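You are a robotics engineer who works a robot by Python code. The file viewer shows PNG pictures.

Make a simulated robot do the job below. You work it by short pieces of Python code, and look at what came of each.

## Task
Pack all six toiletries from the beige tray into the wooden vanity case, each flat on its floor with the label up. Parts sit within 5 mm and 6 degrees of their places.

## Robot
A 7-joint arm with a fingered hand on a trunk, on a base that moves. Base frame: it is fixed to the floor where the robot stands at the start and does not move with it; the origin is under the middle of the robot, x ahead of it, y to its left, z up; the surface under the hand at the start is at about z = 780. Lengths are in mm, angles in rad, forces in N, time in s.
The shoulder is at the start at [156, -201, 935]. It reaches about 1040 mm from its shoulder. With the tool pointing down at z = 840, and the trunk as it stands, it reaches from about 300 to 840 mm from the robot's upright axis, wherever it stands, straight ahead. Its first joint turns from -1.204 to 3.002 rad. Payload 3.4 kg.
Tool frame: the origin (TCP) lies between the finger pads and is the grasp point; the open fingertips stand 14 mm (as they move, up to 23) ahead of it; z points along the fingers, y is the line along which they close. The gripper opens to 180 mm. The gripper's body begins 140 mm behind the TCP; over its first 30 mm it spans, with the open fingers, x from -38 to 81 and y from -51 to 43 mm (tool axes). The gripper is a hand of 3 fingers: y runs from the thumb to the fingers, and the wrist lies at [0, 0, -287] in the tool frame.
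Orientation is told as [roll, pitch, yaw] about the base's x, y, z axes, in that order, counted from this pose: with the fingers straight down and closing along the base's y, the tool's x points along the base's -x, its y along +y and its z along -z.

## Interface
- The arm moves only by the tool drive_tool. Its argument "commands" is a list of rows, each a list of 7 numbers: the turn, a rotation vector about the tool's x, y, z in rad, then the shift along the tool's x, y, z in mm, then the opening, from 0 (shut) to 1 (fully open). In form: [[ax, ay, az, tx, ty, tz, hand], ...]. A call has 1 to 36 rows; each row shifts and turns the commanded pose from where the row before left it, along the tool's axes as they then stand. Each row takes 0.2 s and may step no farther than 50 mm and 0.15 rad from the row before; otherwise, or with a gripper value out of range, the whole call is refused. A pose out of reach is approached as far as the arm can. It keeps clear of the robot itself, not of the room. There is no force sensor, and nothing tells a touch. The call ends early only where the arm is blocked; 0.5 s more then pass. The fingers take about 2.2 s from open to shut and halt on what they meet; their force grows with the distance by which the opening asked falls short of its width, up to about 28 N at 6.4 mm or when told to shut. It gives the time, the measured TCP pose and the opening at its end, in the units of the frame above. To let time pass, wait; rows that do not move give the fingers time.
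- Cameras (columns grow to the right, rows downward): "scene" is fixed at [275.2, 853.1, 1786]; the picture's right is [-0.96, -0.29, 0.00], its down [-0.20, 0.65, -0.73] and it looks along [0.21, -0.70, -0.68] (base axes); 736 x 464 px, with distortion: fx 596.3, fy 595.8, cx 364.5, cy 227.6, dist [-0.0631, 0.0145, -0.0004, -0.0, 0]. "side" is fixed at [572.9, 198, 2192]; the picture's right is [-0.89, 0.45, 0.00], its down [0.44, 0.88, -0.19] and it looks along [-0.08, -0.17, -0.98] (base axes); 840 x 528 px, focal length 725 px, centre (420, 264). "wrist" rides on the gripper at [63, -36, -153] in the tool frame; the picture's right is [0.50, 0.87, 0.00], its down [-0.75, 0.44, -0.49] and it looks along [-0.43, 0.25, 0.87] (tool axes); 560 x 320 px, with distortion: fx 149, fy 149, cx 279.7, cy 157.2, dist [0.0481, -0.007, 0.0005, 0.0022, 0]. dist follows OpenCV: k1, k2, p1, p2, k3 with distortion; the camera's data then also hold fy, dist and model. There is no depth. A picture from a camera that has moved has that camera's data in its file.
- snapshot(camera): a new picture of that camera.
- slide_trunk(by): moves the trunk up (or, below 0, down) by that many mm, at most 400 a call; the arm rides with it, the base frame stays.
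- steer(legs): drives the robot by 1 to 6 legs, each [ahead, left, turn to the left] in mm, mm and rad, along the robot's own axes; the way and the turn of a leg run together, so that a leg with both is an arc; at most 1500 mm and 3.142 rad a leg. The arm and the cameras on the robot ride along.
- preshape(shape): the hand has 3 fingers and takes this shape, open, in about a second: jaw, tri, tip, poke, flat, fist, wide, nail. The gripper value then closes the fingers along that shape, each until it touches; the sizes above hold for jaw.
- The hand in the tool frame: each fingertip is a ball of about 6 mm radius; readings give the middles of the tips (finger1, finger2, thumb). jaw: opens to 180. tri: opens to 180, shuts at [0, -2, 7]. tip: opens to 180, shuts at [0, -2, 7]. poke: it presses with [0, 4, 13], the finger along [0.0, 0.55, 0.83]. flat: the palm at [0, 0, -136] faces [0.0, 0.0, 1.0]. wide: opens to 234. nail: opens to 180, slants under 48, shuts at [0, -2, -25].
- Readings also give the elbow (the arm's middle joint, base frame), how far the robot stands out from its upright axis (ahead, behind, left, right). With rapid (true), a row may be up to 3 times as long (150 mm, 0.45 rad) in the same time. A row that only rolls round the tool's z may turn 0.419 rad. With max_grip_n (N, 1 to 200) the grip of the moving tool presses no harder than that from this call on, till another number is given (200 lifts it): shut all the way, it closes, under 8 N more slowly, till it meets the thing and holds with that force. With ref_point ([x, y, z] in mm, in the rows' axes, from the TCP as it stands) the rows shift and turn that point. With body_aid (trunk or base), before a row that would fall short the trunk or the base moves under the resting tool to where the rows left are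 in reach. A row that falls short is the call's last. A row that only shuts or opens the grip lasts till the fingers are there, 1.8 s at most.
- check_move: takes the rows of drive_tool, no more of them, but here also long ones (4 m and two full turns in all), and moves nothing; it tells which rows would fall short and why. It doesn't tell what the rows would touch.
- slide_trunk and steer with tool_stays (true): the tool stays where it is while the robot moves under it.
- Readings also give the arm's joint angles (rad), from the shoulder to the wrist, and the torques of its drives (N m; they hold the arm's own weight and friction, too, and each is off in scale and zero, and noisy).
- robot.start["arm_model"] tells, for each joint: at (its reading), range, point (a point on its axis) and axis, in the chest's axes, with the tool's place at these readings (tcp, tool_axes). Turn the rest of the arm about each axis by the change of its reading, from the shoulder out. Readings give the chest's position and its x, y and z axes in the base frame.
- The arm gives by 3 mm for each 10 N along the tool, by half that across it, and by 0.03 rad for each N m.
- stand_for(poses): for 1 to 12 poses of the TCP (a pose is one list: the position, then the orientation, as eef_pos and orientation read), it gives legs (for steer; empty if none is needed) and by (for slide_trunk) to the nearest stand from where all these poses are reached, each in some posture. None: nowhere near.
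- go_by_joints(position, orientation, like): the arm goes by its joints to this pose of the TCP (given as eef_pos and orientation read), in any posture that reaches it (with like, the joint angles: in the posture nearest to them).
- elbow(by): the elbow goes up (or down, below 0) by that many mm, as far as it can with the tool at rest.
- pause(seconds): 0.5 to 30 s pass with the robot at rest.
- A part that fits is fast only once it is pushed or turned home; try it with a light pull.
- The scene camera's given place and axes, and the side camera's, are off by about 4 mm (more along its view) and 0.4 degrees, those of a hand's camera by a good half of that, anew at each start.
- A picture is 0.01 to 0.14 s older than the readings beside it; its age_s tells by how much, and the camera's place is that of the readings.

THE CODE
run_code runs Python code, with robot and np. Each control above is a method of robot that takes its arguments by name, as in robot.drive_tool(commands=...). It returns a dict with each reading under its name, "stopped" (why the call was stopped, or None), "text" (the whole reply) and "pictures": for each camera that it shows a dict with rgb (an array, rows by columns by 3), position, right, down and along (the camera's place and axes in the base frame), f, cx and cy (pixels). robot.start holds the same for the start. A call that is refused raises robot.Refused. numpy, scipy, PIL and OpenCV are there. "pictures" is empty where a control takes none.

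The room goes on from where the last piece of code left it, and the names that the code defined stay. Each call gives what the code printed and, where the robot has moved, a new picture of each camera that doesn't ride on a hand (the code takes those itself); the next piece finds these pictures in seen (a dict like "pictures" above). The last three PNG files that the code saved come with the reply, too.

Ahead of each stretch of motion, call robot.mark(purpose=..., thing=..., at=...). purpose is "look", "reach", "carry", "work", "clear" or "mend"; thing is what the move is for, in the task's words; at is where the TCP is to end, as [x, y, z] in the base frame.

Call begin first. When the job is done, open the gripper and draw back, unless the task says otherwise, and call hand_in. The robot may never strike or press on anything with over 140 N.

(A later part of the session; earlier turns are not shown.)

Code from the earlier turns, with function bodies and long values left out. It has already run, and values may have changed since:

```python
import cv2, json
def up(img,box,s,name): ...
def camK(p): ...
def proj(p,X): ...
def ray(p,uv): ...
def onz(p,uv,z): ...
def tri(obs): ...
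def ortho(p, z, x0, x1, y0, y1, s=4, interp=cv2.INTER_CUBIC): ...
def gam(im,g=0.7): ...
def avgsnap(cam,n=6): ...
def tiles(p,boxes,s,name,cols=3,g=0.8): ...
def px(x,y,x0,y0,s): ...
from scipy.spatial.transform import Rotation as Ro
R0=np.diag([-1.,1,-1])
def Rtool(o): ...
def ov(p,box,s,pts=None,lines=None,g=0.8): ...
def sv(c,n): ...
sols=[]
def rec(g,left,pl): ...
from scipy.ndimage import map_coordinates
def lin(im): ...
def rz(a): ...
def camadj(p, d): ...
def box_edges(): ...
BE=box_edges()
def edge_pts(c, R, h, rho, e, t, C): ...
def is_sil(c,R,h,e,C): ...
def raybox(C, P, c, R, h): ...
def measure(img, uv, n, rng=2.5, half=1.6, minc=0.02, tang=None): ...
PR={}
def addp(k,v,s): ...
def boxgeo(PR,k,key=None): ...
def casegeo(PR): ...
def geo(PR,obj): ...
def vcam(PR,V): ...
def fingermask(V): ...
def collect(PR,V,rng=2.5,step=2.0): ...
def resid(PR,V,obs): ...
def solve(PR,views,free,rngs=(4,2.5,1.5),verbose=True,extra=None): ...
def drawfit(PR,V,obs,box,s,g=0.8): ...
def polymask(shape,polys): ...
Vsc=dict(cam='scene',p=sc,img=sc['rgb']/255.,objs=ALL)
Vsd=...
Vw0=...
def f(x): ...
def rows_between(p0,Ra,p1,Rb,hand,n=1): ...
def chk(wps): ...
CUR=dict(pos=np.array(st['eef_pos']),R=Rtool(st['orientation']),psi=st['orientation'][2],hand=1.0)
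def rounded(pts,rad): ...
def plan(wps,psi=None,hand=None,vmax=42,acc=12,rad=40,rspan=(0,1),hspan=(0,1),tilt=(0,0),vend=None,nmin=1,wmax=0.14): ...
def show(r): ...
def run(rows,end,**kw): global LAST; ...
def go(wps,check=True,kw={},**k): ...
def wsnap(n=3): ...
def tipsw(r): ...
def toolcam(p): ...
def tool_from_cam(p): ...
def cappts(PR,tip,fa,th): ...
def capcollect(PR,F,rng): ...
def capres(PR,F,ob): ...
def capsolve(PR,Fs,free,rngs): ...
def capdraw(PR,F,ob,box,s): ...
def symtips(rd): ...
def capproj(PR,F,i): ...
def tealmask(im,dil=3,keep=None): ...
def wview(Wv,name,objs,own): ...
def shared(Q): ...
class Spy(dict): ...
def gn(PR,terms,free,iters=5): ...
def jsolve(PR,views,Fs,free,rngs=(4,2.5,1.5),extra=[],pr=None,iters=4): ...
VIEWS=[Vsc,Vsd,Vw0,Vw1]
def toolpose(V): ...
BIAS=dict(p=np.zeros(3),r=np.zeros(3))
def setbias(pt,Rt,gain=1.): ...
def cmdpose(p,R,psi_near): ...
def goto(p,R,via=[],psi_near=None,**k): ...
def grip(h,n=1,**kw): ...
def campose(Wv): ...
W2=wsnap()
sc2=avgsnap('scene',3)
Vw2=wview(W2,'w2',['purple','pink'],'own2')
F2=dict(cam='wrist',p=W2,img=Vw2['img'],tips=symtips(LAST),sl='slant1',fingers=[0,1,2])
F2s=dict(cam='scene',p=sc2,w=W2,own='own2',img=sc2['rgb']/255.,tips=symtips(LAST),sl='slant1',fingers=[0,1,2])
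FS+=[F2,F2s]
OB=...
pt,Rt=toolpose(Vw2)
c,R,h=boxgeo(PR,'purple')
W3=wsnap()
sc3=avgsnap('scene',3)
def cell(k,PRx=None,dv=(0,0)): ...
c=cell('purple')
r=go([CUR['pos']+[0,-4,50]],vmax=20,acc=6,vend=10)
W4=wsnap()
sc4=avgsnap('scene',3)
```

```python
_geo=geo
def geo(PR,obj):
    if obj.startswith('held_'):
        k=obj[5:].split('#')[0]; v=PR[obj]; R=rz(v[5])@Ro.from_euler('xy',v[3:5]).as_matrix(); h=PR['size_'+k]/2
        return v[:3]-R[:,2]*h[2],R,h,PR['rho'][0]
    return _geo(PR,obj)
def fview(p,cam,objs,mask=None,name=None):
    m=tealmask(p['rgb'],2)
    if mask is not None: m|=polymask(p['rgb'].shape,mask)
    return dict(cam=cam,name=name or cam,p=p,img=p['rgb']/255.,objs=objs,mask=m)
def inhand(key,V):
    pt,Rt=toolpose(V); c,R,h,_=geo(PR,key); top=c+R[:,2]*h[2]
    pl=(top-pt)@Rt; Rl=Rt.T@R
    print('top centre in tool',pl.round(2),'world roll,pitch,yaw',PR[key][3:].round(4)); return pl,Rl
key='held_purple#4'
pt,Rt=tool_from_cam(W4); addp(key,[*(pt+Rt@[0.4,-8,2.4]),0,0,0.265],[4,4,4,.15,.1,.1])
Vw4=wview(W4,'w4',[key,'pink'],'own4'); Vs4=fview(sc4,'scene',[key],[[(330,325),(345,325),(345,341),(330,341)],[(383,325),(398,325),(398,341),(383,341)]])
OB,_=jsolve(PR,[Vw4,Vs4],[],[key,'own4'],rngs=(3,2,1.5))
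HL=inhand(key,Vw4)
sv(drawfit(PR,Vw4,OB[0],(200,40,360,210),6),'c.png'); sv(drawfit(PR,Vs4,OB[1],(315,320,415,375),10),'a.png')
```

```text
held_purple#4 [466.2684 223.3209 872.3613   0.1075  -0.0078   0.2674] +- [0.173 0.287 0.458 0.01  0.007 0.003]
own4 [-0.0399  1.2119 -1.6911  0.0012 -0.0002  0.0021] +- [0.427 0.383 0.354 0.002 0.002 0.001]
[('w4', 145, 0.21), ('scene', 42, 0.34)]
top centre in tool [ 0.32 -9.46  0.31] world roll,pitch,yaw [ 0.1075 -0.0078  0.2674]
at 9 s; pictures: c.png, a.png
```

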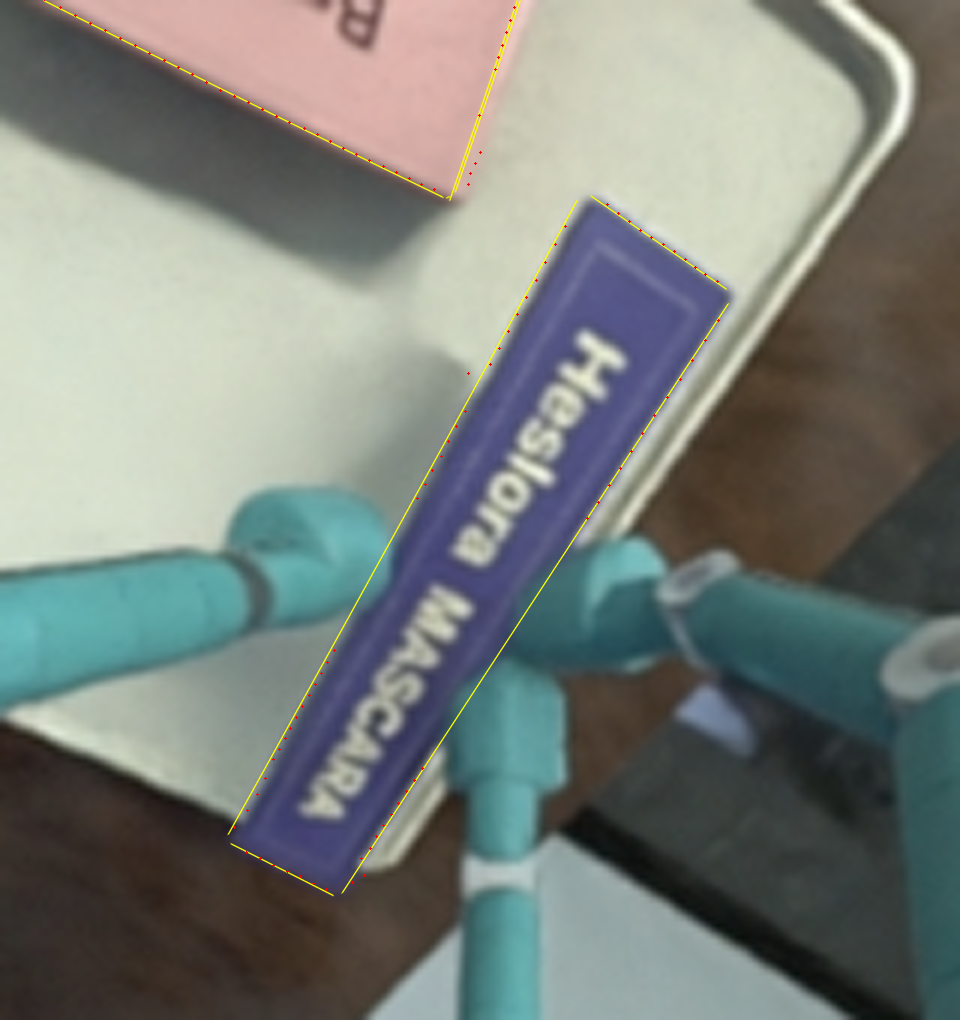

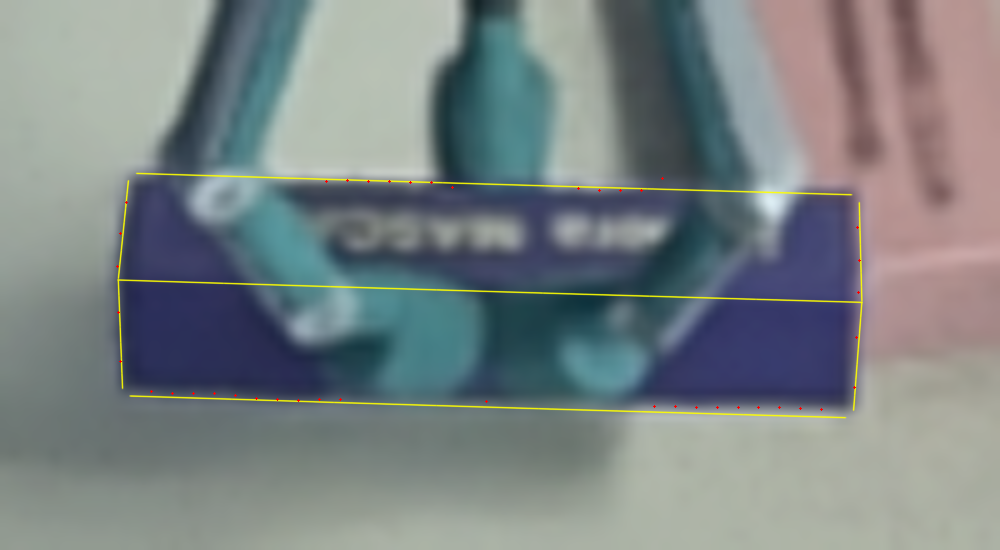

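```python
def measure(img,uv,n,rng=2.5,half=1.6,minc=0.02,chroma=False):
    if chroma: half=half+0.7
    s=np.arange(-np.ceil(rng+half)-1,np.ceil(rng+half)+1.01,0.25)
    t=np.c_[-n[:,1],n[:,0]]; prof=0
    for a in(-.7,0,.7):
        Q=uv[:,None,:]+s[None,:,None]*n[:,None,:]+a*t[:,None,:]
        prof=prof+np.stack([map_coordinates(img[...,k],[Q[...,1],Q[...,0]],order=1,mode='nearest') for k in range(3)],-1)/3
    off=np.full(len(uv),np.nan); con=np.zeros(len(uv)); hk=int(round(half/0.25))
    for i in range(len(uv)):
        p=prof[i]
        if chroma:
            b=p[s>=half].mean(0); b=b/np.linalg.norm(b); p=p-np.outer(p@b,b); ps=p*1.3
        else: ps=np.sqrt(np.maximum(p,0))
        g=np.linalg.norm(ps[4:]-ps[:-4],axis=1); sg=s[2:-2]
        g=g*np.exp(-0.5*(sg/(rng*1.2))**2)*(np.abs(sg)<=rng)
        j=np.argmax(g)+2
        if j-hk-1<0 or j+hk+2>len(s): continue
        a=p[j-hk-1:j-hk+2].mean(0); b=p[j+hk-1:j+hk+2].mean(0); dd=b-a; nn=dd@dd
        con[i]=np.linalg.norm(ps[j-hk-1:j-hk+2].mean(0)-ps[j+hk-1:j+hk+2].mean(0))
        if con[i]<minc: continue
        f=(p[j-hk:j+hk+1]-a)@dd/nn
        k=np.where((f[:-1]<.5)&(f[1:]>=.5))[0]
        if len(k)==0: continue
        k=k[np.argmin(np.abs(k-hk))]
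        off[i]=s[j-hk+k]+0.25*(.5-f[k])/(f[k+1]-f[k])
    return off,con*(0.7 if chroma else 1)
def collect(PR,V,rng=2.5,step=2.0):
    p=vcam(PR,V); C=p['position']; img=V['img']; H_,W_=img.shape[:2]
    G={o:geo(PR,o) for o in V['objs']}; obs=[]; walls=[]
    if 'outer' in G:
        c,R,h,_=G['outer']; t=PR['size_case'][3]
        for ax in(0,1):
            for s in(-1,1):
                hh=h.copy();hh[ax]=t/2; cc=c+R[:,ax]*s*(h[ax]-t/2); walls.append((cc,R,hh-0.3))
    for o,(c,R,h,rho) in G.items():
        if o in V.get('skip',()): continue
        for e in BE:
            ax,a1,s1,a2,s2=e
            if o=='inner':
                if ax==2: continue
                Cl=R.T@(C-c); seen_wall=(s1*Cl[a1]<h[a1])
                if seen_wall and s2==1: continue
                if (not seen_wall) and s2==-1: continue
            elif not is_sil(c,R,h,e,C): continue
            bottom=(ax!=2 and s2==-1)
            chroma=(o in('pink',) or (o.startswith('held_pink') and V.get('tray')) or (bottom and o=='purple'))
            ends=proj(p,edge_pts(c,R,h,rho,e,np.array([-1,1.]),C)[0]); ln=np.linalg.norm(ends[1]-ends[0])
            if ln<6 or ln>2000: continue
            m=1-2*2.2/ln; n=int(min(max(2,ln*m/step),40)); t=np.linspace(-m,m,n)
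            P,d,nn=edge_pts(c,R,h,rho,e,t,C)
            if ((P-C)@p['along']).min()<30: continue
            uv=proj(p,P); tg=proj(p,P+d*.5)-uv; tg/=np.linalg.norm(tg,axis=1)[:,None]
            nr=np.c_[-tg[:,1],tg[:,0]]; nr*=np.sign(((proj(p,P+nn*.5)-uv)*nr).sum(1))[:,None]
            ok=(uv[:,0]>6)&(uv[:,0]<W_-7)&(uv[:,1]>6)&(uv[:,1]<H_-7)
            dist=np.linalg.norm(P.mean(0)-C); mg=2.0*dist/p['f']
            for o2,(c2,R2,h2,_) in G.items():
                if o2 in(o,'outer','inner'): continue
                for sh in(-mg,0,mg): ok&=~raybox(C,P+sh*nn+(C-P)*2/dist,c2,R2,h2)
            if o!='outer':
                for wl in walls:
                    for sh in((0,) if o=='inner' else (0,mg)): ok&=~raybox(C,P+sh*nn+(C-P)*1e-3,*wl)
            for wl in V.get('occ',[]): ok&=~raybox(C,P,*wl)
            if V.get('mask') is not None:
                ui=np.clip(np.round(uv).astype(int),0,[W_-1,H_-1]); ok&=~V['mask'][ui[:,1],ui[:,0]]
            if ok.sum()<1: continue
            off,con=measure(img,uv[ok],nr[ok],rng=rng,half=V.get('half',1.6),minc=0.05,chroma=chroma)
            g=np.isfinite(off)
            if g.sum()<1: continue
            U=uv[ok][g]+off[g,None]*nr[ok][g]; N=nr[ok][g]
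            lum=lambda Q: map_coordinates(img.mean(2),[Q[:,1],Q[:,0]],order=1)
            li,lo=lum(U-2*N),lum(U+2*N)
            con=con[g]*(0.6 if bottom and o not in('inner',) and not o.startswith('held') else 1)
            obs.append(dict(o=o,e=e,t=t[ok][g],uv=U,n=N,con=con,sg=(li-lo)/(li+lo+1e-6)*(0 if chroma else 1)))
    return obs
Vsc['skip']=[];Vsd['skip']=[]
VIEWS+=[Vw4,Vs4]
OB,OF=jsolve(PR,VIEWS,FS,list(PR),rngs=(3,2,1.5,1.5),extra=[shared])
HL=inhand(key,Vw4)
sv(drawfit(PR,Vw4,OB[-2],(200,40,360,210),6),'c.png'); sv(drawfit(PR,Vw2,OB[-3],(200,40,360,210),6),'b.png'); sv(drawfit(PR,Vs4,OB[-1],(315,320,415,375),10),'a.png')
```

```text
cam_scene [ 0.5673  3.0735 -3.3446 -0.0036  0.0024 -0.0011] +- [1.427 1.432 2.175 0.001 0.001 0.001]
cam_side [ 3.3855  1.9402 -2.0529  0.0019 -0.0024 -0.0004] +- [2.225 2.239 2.347 0.002 0.002 0.001]
cam_wrist [-1.255   0.0252  3.9789 -0.0003  0.0071  0.002 ] +- [0.275 0.409 0.639 0.001 0.001 0.001]
zt [782.5195] +- [0.971]
ztray [3.9265] +- [0.475]
rho [1.473] +- [0.312]
bias_scene [0.0313] +- [0.059]
bias_side [-0.0227] +- [0.058]
bias_wrist [-0.0073] +- [0.066]
pose_green [795.4012 -72.2305  -0.1444] +- [0.833 0.747 0.004]
size_green [81.9746 54.0981 32.7467] +- [0.227 0.196 0.341]
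pose_blue [793.8486  48.6966  -0.6126] +- [0.799 0.656 0.002]
size_blue [165.61    26.1987  32.6854] +- [0.374 0.169 0.321]
pose_pink [416.1689 118.6493  -1.1687] +- [0.468 0.467 0.002]
size_pink [109.8     53.9483  32.6685] +- [0.253 0.168 0.348]
pose_yellow [754.2108 193.8197  -0.1159] +- [0.734 0.618 0.006]
size_yellow [54.0777 54.1416 32.8067] +- [0.198 0.193 0.343]
pose_purple [465.8006 226.8866   0.2604] +- [0.483 0.489 0.002]
size_purple [137.8795  26.4146  32.8664] +- [0.303 0.145 0.349]
pose_red [ 543.3828 -149.08      0.8846] +- [0.609 0.73  0.009]
size_red [54.1977 26.3934 32.8656] +- [0.206 0.184 0.343]
pose_case [ 626.4801 -282.691     0.1219] +- [0.761 0.938 0.002]
size_case [244.5203 133.1783  28.2591   8.984   10.1808] +- [0.52  0.375 0.411 0.193 0.472]
holder [-12.7019 -12.7701  23.9302  29.9578] +- [0.262 0.313 0.373 0.847]
cap [  7.4464   5.1318   4.6757   8.4677  11.2235  11.6082 -20.0109] +- [0.8   0.316 0.736 0.408 0.159 0.07  0.704]
slant0 [-0.0317 -0.1966] +- [0.02  0.016]
slant1 [0.5538 0.3396] +- [0.02  0.017]
tipd0 [-0.0148  0.3423  0.244   0.2622] +- [0.304 0.316 0.328 0.33 ]
tipd1 [-0.101  -0.2773  0.2888 -0.3556] +- [0.318 0.307 0.269 0.302]
own0 [ 0.7548 -0.2165  0.1596 -0.0027  0.0026  0.0011] +- [0.668 0.583 0.593 0.001 0.001 0.001]
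own1 [-0.5277  0.7648  0.2628 -0.0001 -0.0006 -0.0005] +- [0.486 0.495 0.453 0.001 0.001 0.001]
unit [27.8686  1.599  32.773 ] +- [0.072 0.172 0.322]
own2 [ 0.5263 -0.6982 -0.2591  0.0003  0.0009 -0.0003] +- [0.508 0.506 0.486 0.002 0.002 0.001]
held_purple#4 [466.6884 222.4604 870.028    0.1074  -0.0044   0.2692] +- [0.471 0.511 0.915 0.025 0.005 0.002]
own4 [-0.9367 -0.1264 -0.1607  0.0019 -0.0017 -0.0007] +- [0.531 0.511 0.505 0.002 0.002 0.001]
[('scene', 497, 0.13), ('side', 574, 0.14), ('w0', 317, 0.12), ('w1', 307, 0.11), ('w2', 169, 0.24), ('w4', 150, 0.1), ('scene', 42, 0.09)]
top centre in tool [ 0.31 -9.11  0.63] world roll,pitch,yaw [ 0.1074 -0.0044  0.2692]
at 9 s; pictures: c.png, b.png, a.png
```

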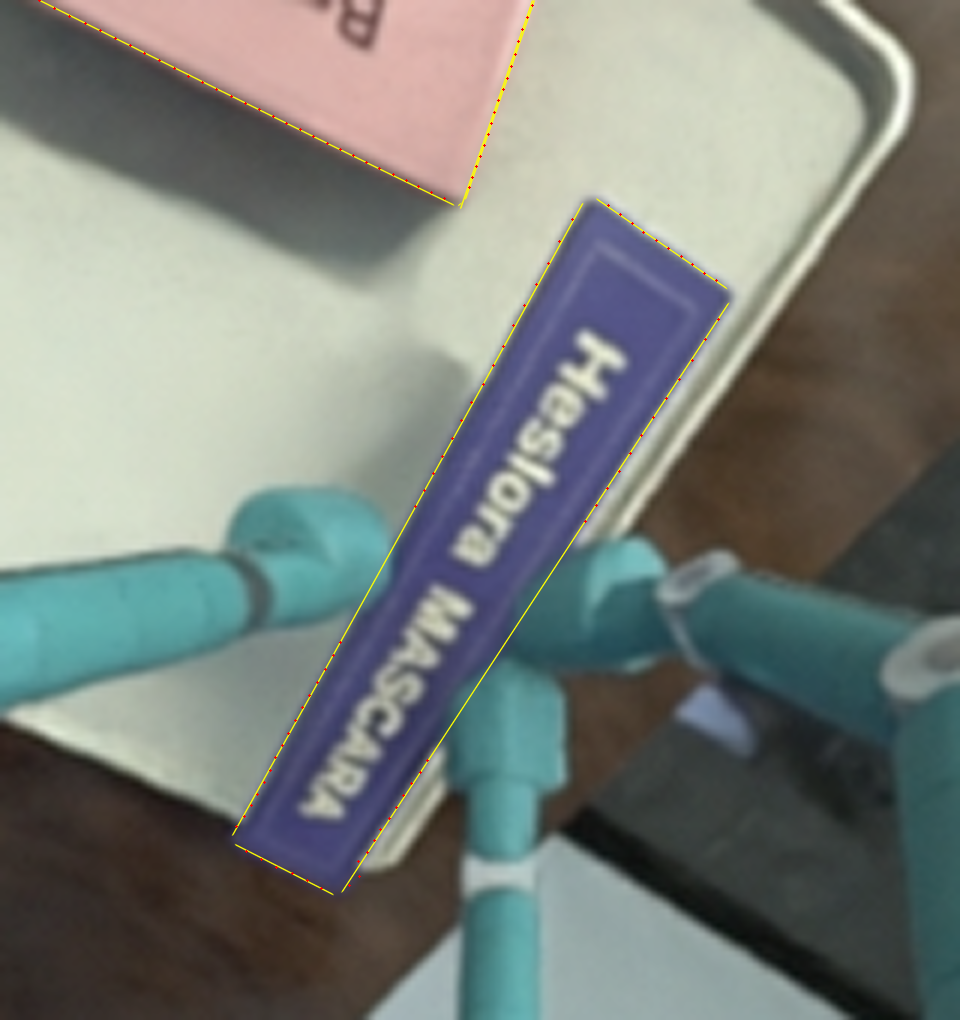

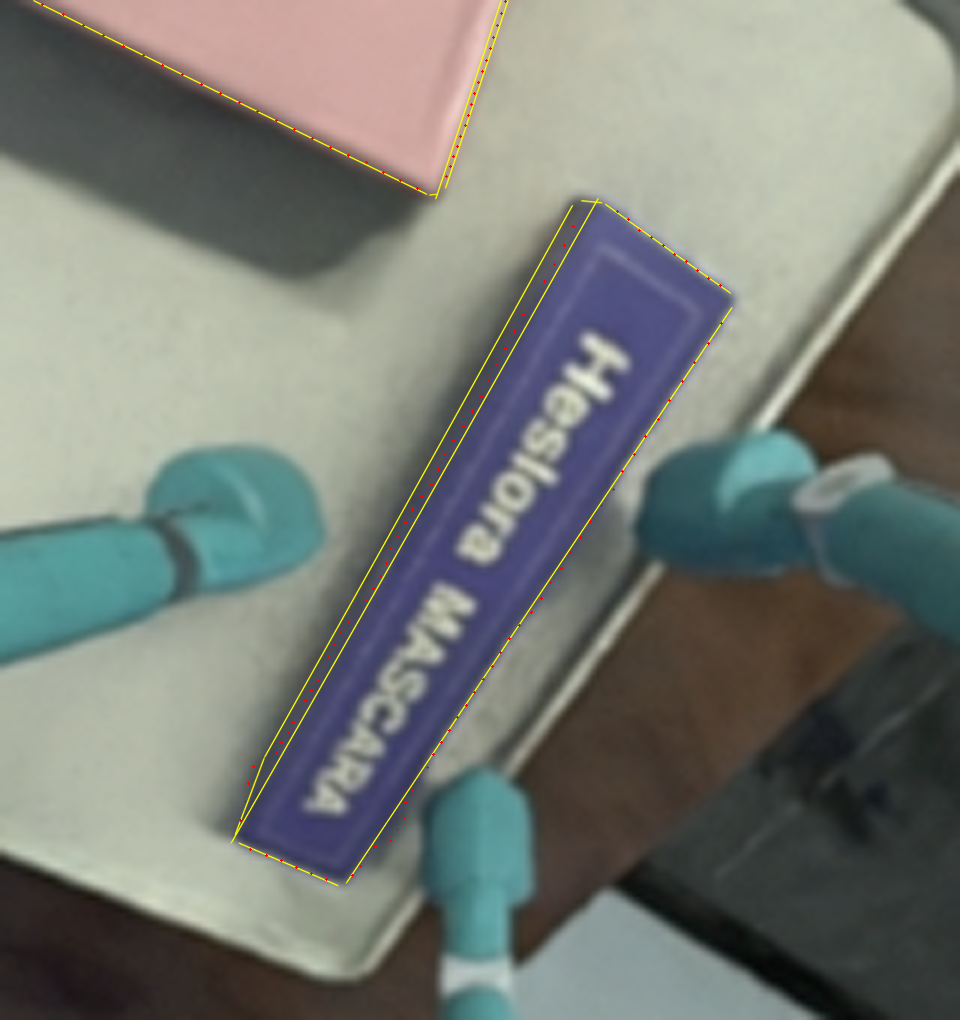

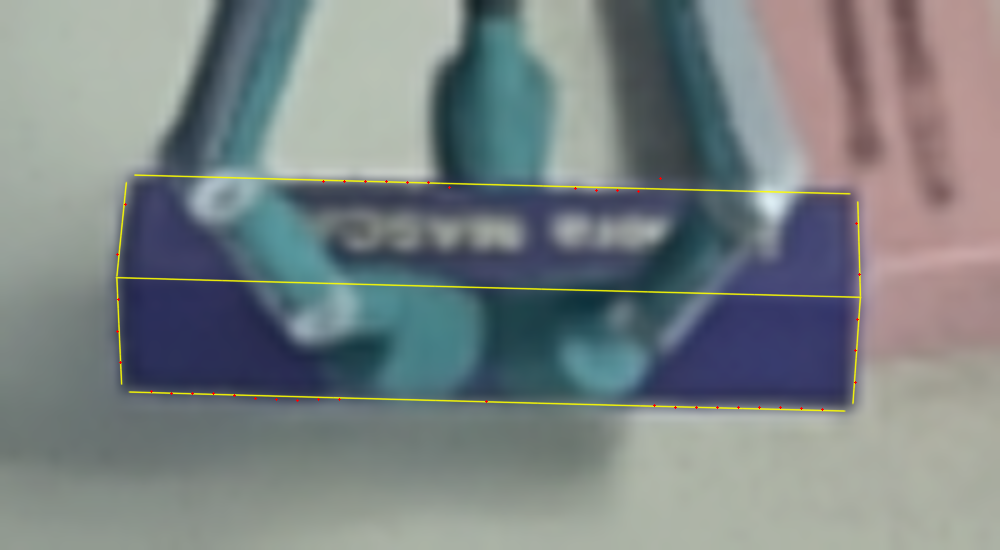

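```python
def floorz(): return PR['zt'][0]+PR['size_case'][4]
def tool_for(k,HL,hgt,dv=(0,0),flip=0):
    pl,Rl=HL; c=cell(k,dv=dv); c[2]=floorz()+PR['size_'+k][2]+hgt
    Rb=rz(PR['pose_case'][2]+flip); Rt=Rb@Rl.T
    return c-Rt@pl,Rt
setbias(*toolpose(Vw4)); BIAS['p']=np.array([-1.,0,2.]);BIAS['r']*=0
pT,RT=tool_for('purple',HL,27,dv=(0.3,-0.4)); print(pT,Ro.from_matrix(RT@R0.T).as_euler('xyz'))
r=goto(pT,RT,via=[[490,150,895],pT+[-8,25,42]],rad=[60,45],vmax=40,acc=9,vend=5,rspan=(0.05,0.85))
W5=wsnap(); campose(W5)
up(gam(W5['rgb'],.8),(140,20,420,260),4.5,'c.png')
sc5=avgsnap('scene',3); sd5=avgsnap('side',3); up(gam(sc5['rgb'],.8),(295,130,425,230),9,'a.png')
```

```text
bias [-1.39  1.02  1.79] [-0.0013 -0.0044  0.002 ]
[ 672.58899443 -310.36698514  852.19303503] [-0.10984225  0.00076556  0.1235501 ]
21 rows
t 14.2 stopped None pos [671.5, -309.7, 851.7] ori [-0.111, 0.003, 0.126] gap 29.3 tips [[5.5, 9.1, 3.5], [-6.4, 10.5, 4.0], [0.7, -24.9, 6.5]]
  err [-2.1  0.7  1.5] [-0.0014  0.0021  0.0025] q [2.641, 0.901, -1.876, 1.464, -1.344, 1.813, 1.963] elbow [383.7, -482.5, 1068.2] chest [146.2, -5.3, 939.6] base [-0.8, 0.0, -0.001]
cam-derived [ 669.4 -309.9  851.6] [-0.1095  0.0027  0.1264] minus cmd [-4.2  0.5  1.4] [0.0001 0.002  0.0029]
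at 14 s; pictures: scene, side, c.png, a.png
```

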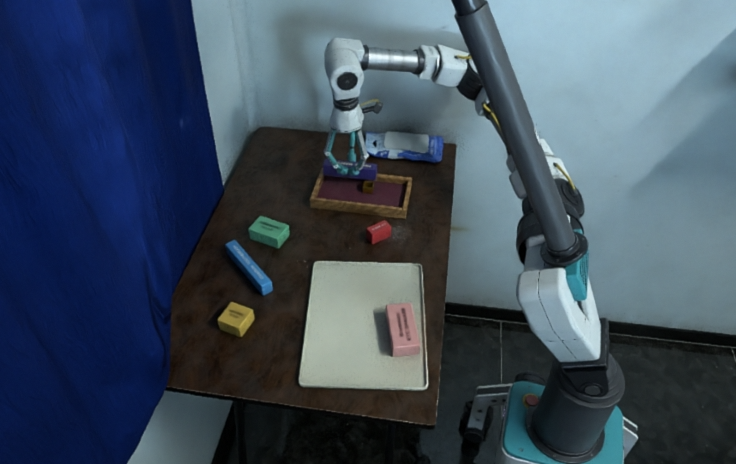

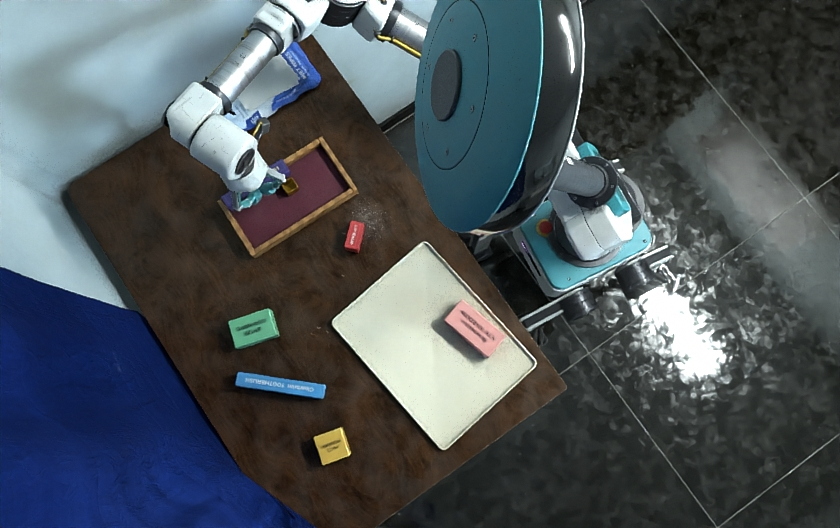

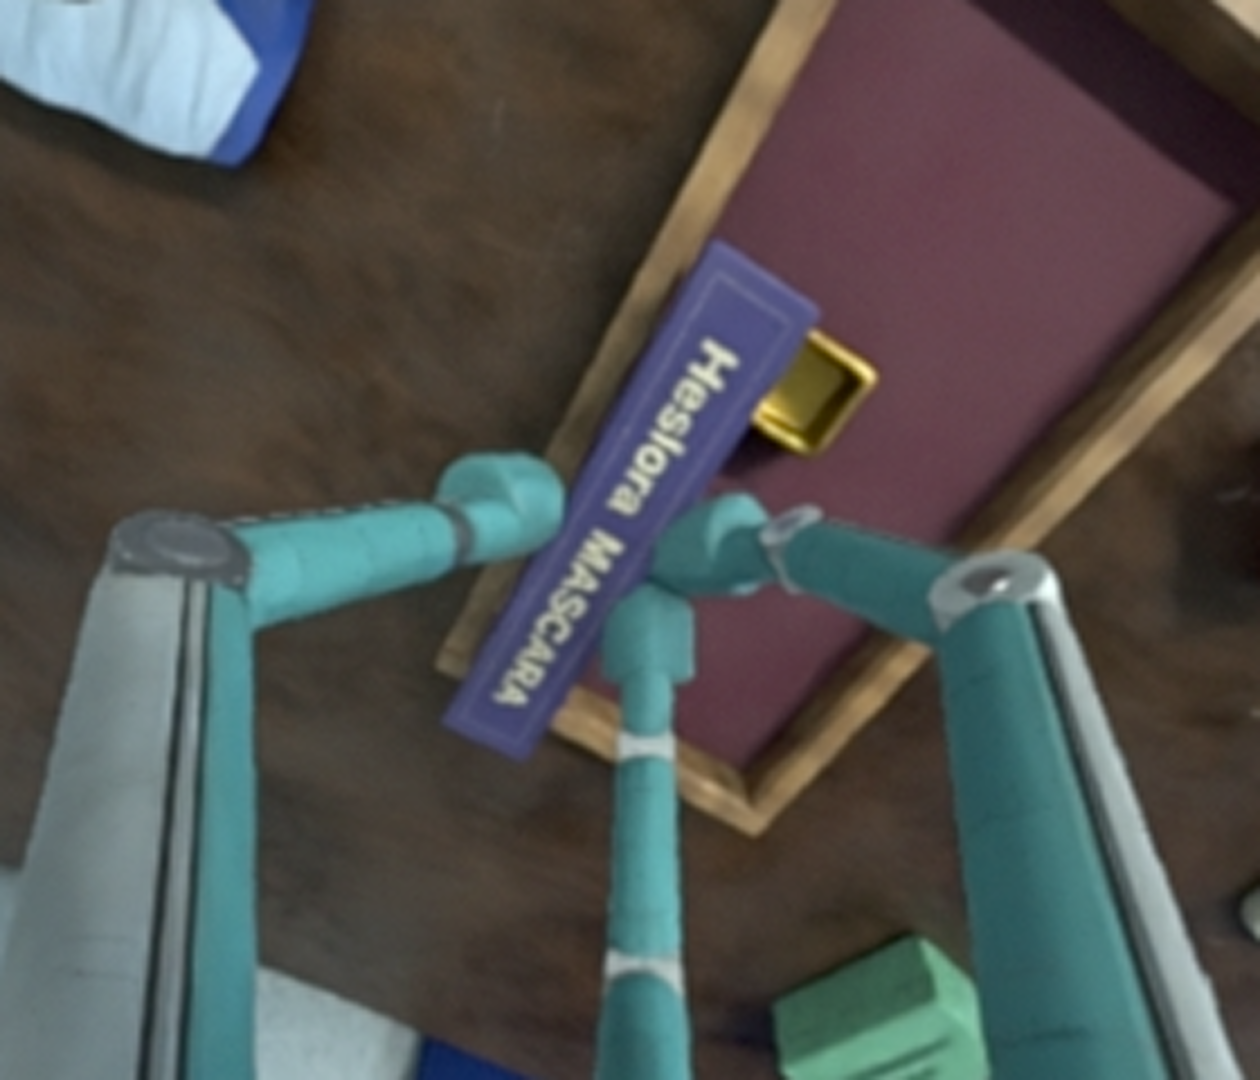

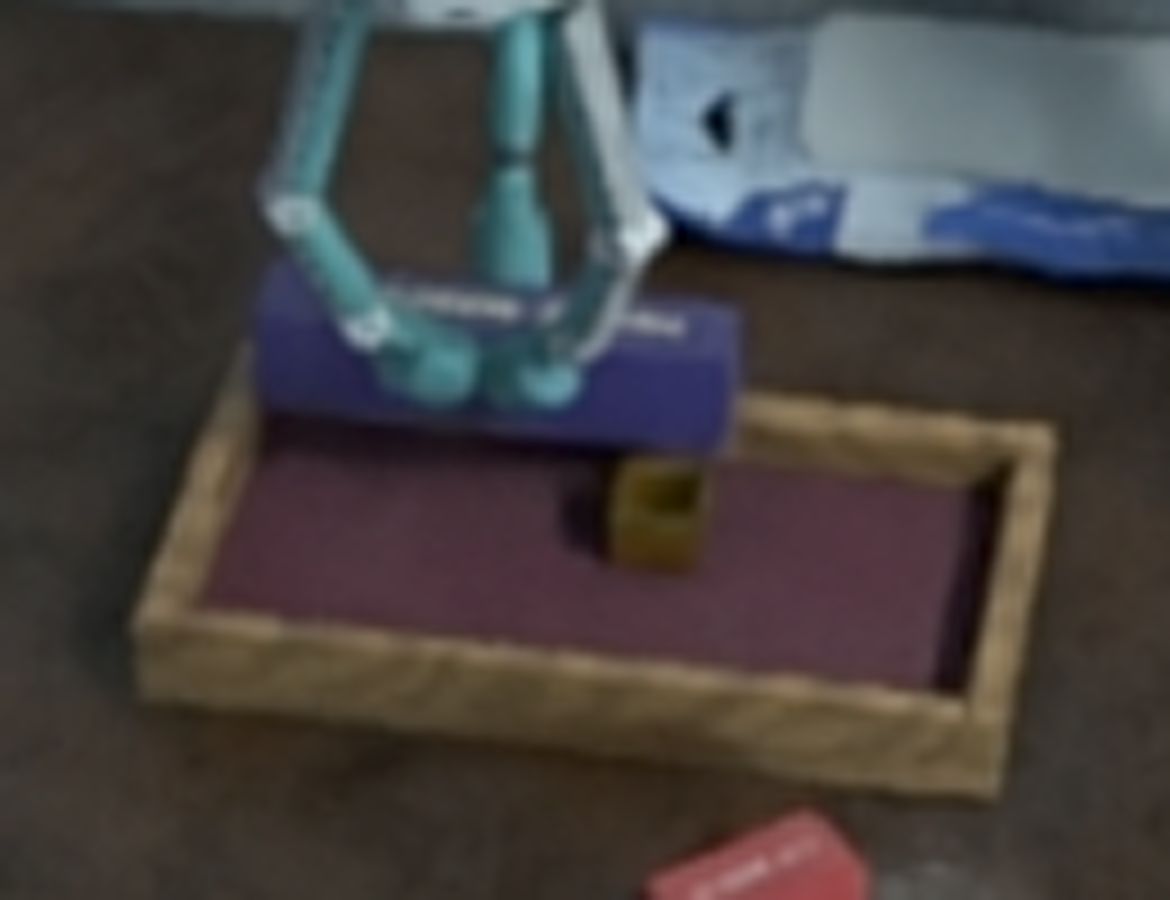

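```python
def newheld(k,tag,Wv,HL):
    key=f'held_{k}#{tag}'; pt,Rt=tool_from_cam(Wv); R=Rt@HL[1]; e=Ro.from_matrix(R).as_euler('xyz')
    addp(key,[*(pt+Rt@HL[0]),*e],[4,4,4,.08,.08,.1]); return key
def incase(key):
    c,R,h,_=geo(PR,key); x,y,a=PR['pose_case']; Rc=rz(a); o=np.array([x,y,floorz()])
    L,W,H,t,fl=PR['size_case']
    B=np.array([(c+R@(h*[i,j,-1])-o)@Rc for i in(-1,1) for j in(-1,1)]); T=np.array([(c+R@(h*[i,j,1])-o)@Rc for i in(-1,1) for j in(-1,1)])
    yaw=(np.arctan2(R[1,0],R[0,0])-a+np.pi/4)%(np.pi/2)-np.pi/4
    print(key,'bottom centre',B.mean(0).round(2),'top centre',T.mean(0).round(2),'yaw',round(yaw,4),'| u',B[:,0].min().round(1),B[:,0].max().round(1),'v',B[:,1].min().round(1),B[:,1].max().round(1),'z',B[:,2].round(1),'| walls',round(L/2-t,1),round(W/2-t,1))
    return B,T
k5=newheld('purple',5,W5,HL)
CS=['outer','inner','holder']
Vw5=wview(W5,'w5',[k5,'green']+CS,'own5')
Vs5=fview(sc5,'scene',[k5]+CS,[[(322,130),(370,130),(370,166),(322,160)]])
Vd5=fview(sd5,'side',[k5]+CS,[[(160,90),(275,90),(275,165),(262,195),(236,197),(215,180)]])
VIEWS+=[Vw5,Vs5,Vd5]
OB,OF=jsolve(PR,VIEWS,FS,list(PR),rngs=(3,2,1.5),extra=[shared],pr=['cam_wrist','zt','unit','pose_case','size_case','holder',k5,'own5'])
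HL5=inhand(k5,Vw5); incase(k5); print('hand',toolpose(Vw5)[0].round(1))
sv(drawfit(PR,Vw5,OB[-3],(200,0,460,230),5),'c.png'); sv(drawfit(PR,Vs5,OB[-2],(300,145,420,230),9),'a.png'); sv(drawfit(PR,Vd5,OB[-1],(210,130,370,265),7),'b.png')
```

```text
cam_wrist [-1.2329 -0.1202  4.0322 -0.0012  0.007   0.002 ] +- [0.246 0.389 0.611 0.001 0.001 0.001]
zt [782.8966] +- [0.859]
unit [27.9035  1.6729 32.4335] +- [0.061 0.168 0.292]
pose_case [ 626.3443 -282.3421    0.1208] +- [0.552 0.616 0.001]
size_case [244.7478 133.2884  28.3244   9.1855   9.4073] +- [0.372 0.247 0.294 0.134 0.324]
holder [-12.7835 -14.0254  24.6162  26.6529] +- [0.13  0.142 0.185 0.559]
held_purple#5 [ 670.0875 -318.3952  851.4582    0.0309   -0.0041    0.1239] +- [0.582 0.657 0.891 0.017 0.005 0.002]
own5 [-0.0728 -0.0644  0.2509 -0.0007  0.0006 -0.0002] +- [0.624 0.567 0.491 0.001 0.001 0.001]
[('scene', 511, 0.13), ('side', 579, 0.15), ('w0', 318, 0.12), ('w1', 311, 0.11), ('w2', 169, 0.24), ('w4', 156, 0.08), ('scene', 43, 0.09), ('w5', 313, 0.16), ('scene', 197, 0.14), ('side', 247, 0.19)]
top centre in tool [ 0.56 -8.6   0.84] world roll,pitch,yaw [ 0.0309 -0.0041  0.1239]
held_purple#5 bottom centre [ 39.21 -40.06  26.57] top centre [ 39.08 -41.06  59.15] yaw 0.0031 | u -29.8 108.2 v -53.4 -26.7 z [25.9 26.7 26.4 27.3] | walls 113.2 57.5
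hand [ 669.5 -309.8  851.4]
at 14 s; pictures: c.png, a.png, b.png
```

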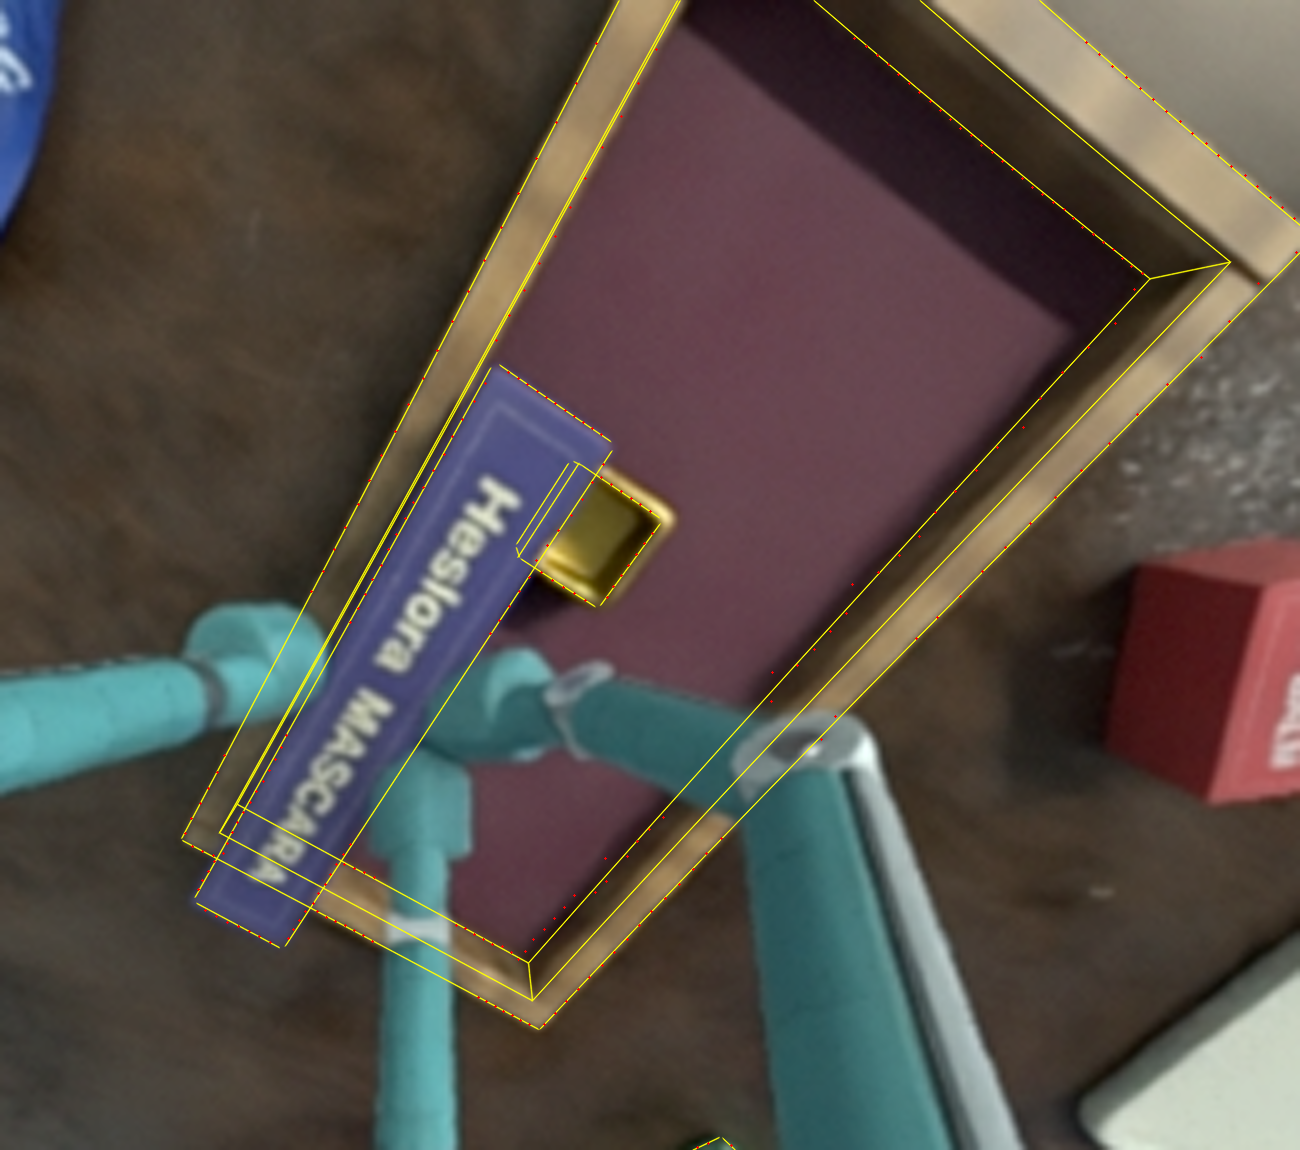

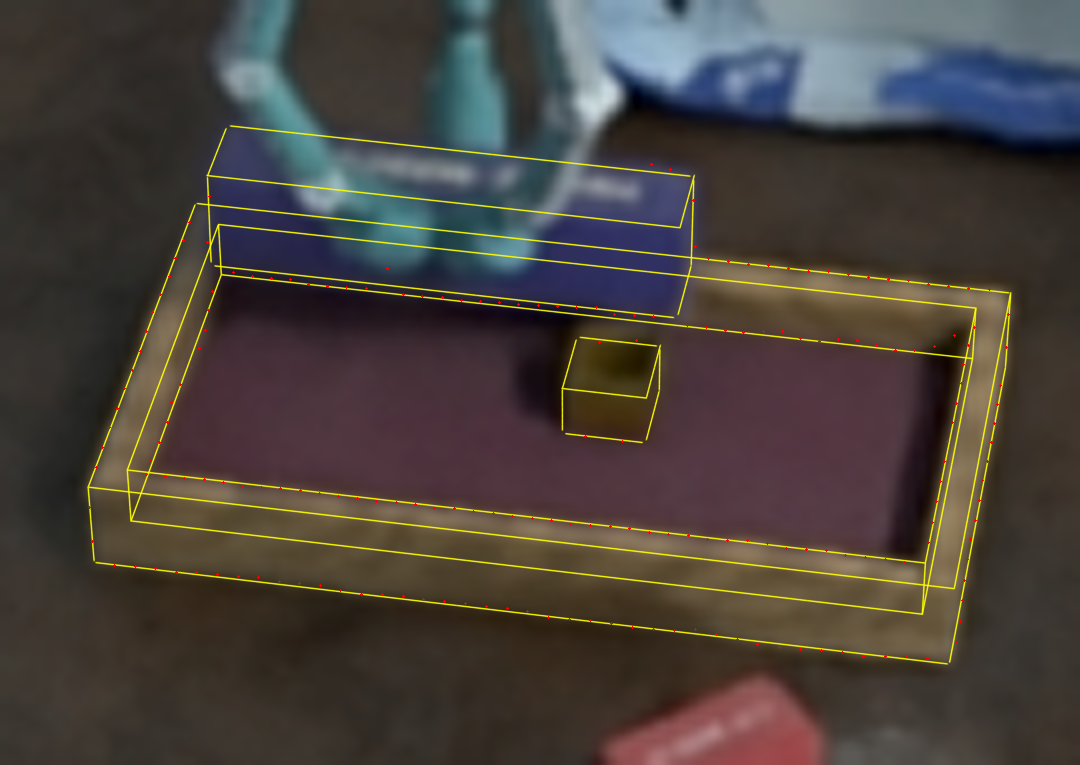

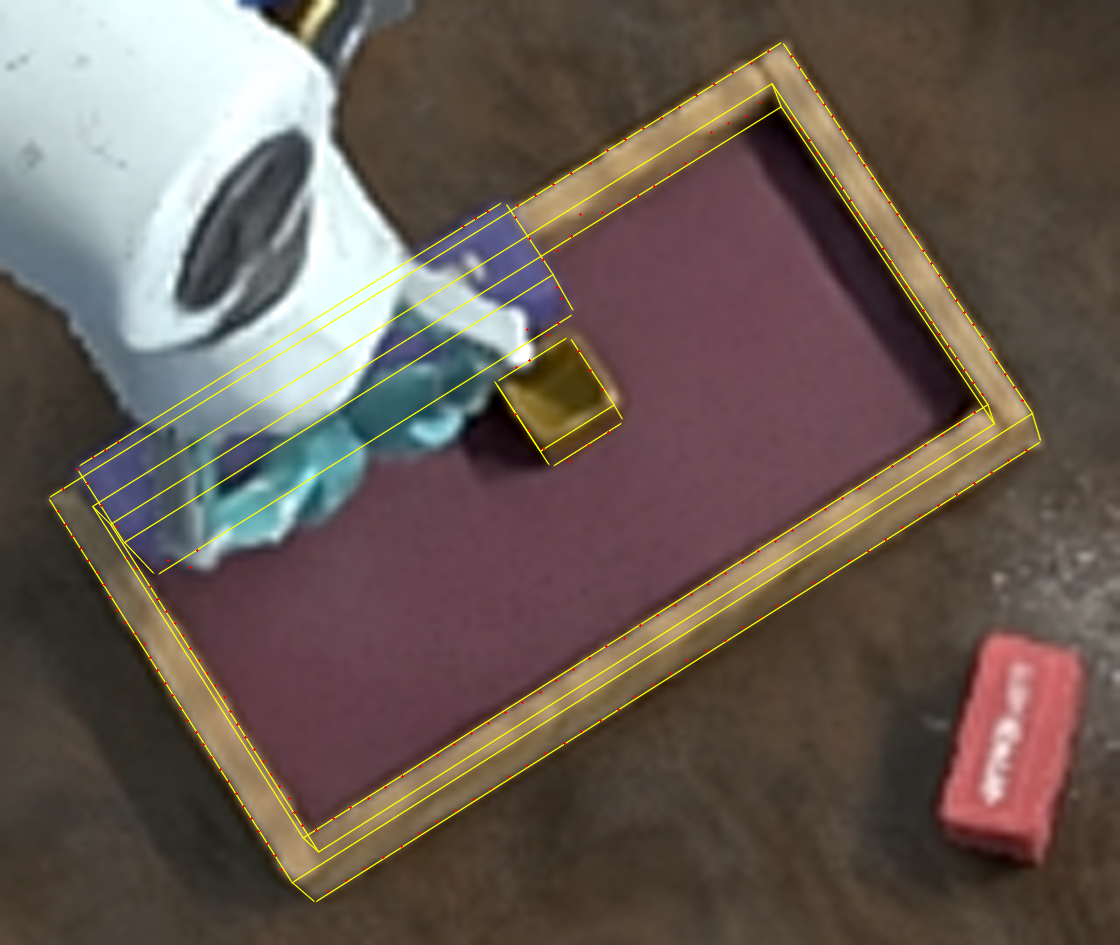

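```python
def orthocase(V,z,u0=-135,u1=135,v0=-80,v1=80,s=5,g=0.7,rects=[]):
    p=vcam(PR,V); x,y,a=PR['pose_case']
    U,Vv=np.meshgrid(np.arange(u0,u1,1/s),np.arange(v1,v0,-1/s))
    X=np.c_[U.ravel(),Vv.ravel(),np.zeros(U.size)]@rz(a).T+[x,y,z]
    uv=proj(p,X).reshape(U.shape+(2,)).astype(np.float32)
    im=cv2.remap((V['img']*255).astype(np.float32),uv[...,0],uv[...,1],cv2.INTER_CUBIC); im=gam(np.clip(im,0,255),g)
    for (a0,a1,b0,b1) in rects:
        cv2.rectangle(im,(int(round((a0-u0)*s)),int(round((v1-b1)*s))),(int(round((a1-u0)*s)),int(round((v1-b0)*s))),(0,255,0),1)
    return im
L,W,H,t,fl=PR['size_case']; zt=PR['zt'][0]
sv(orthocase(Vw5,zt+H,rects=[(-L/2,L/2,-W/2,W/2),(-L/2+t,L/2-t,-W/2+t,W/2-t)]),'a.png')
hr=[(-27.05,-.85,-27.05,-.85)]
sv(np.vstack([np.hstack([orthocase(V,zt+hh,-40,12,-40,12,6,rects=hr) for hh in(28,31,34,37)]) for V in(Vw5,Vw0,Vsd,Vsc)]),'b.png')
```

```text
at 14 s; pictures: a.png, b.png
```

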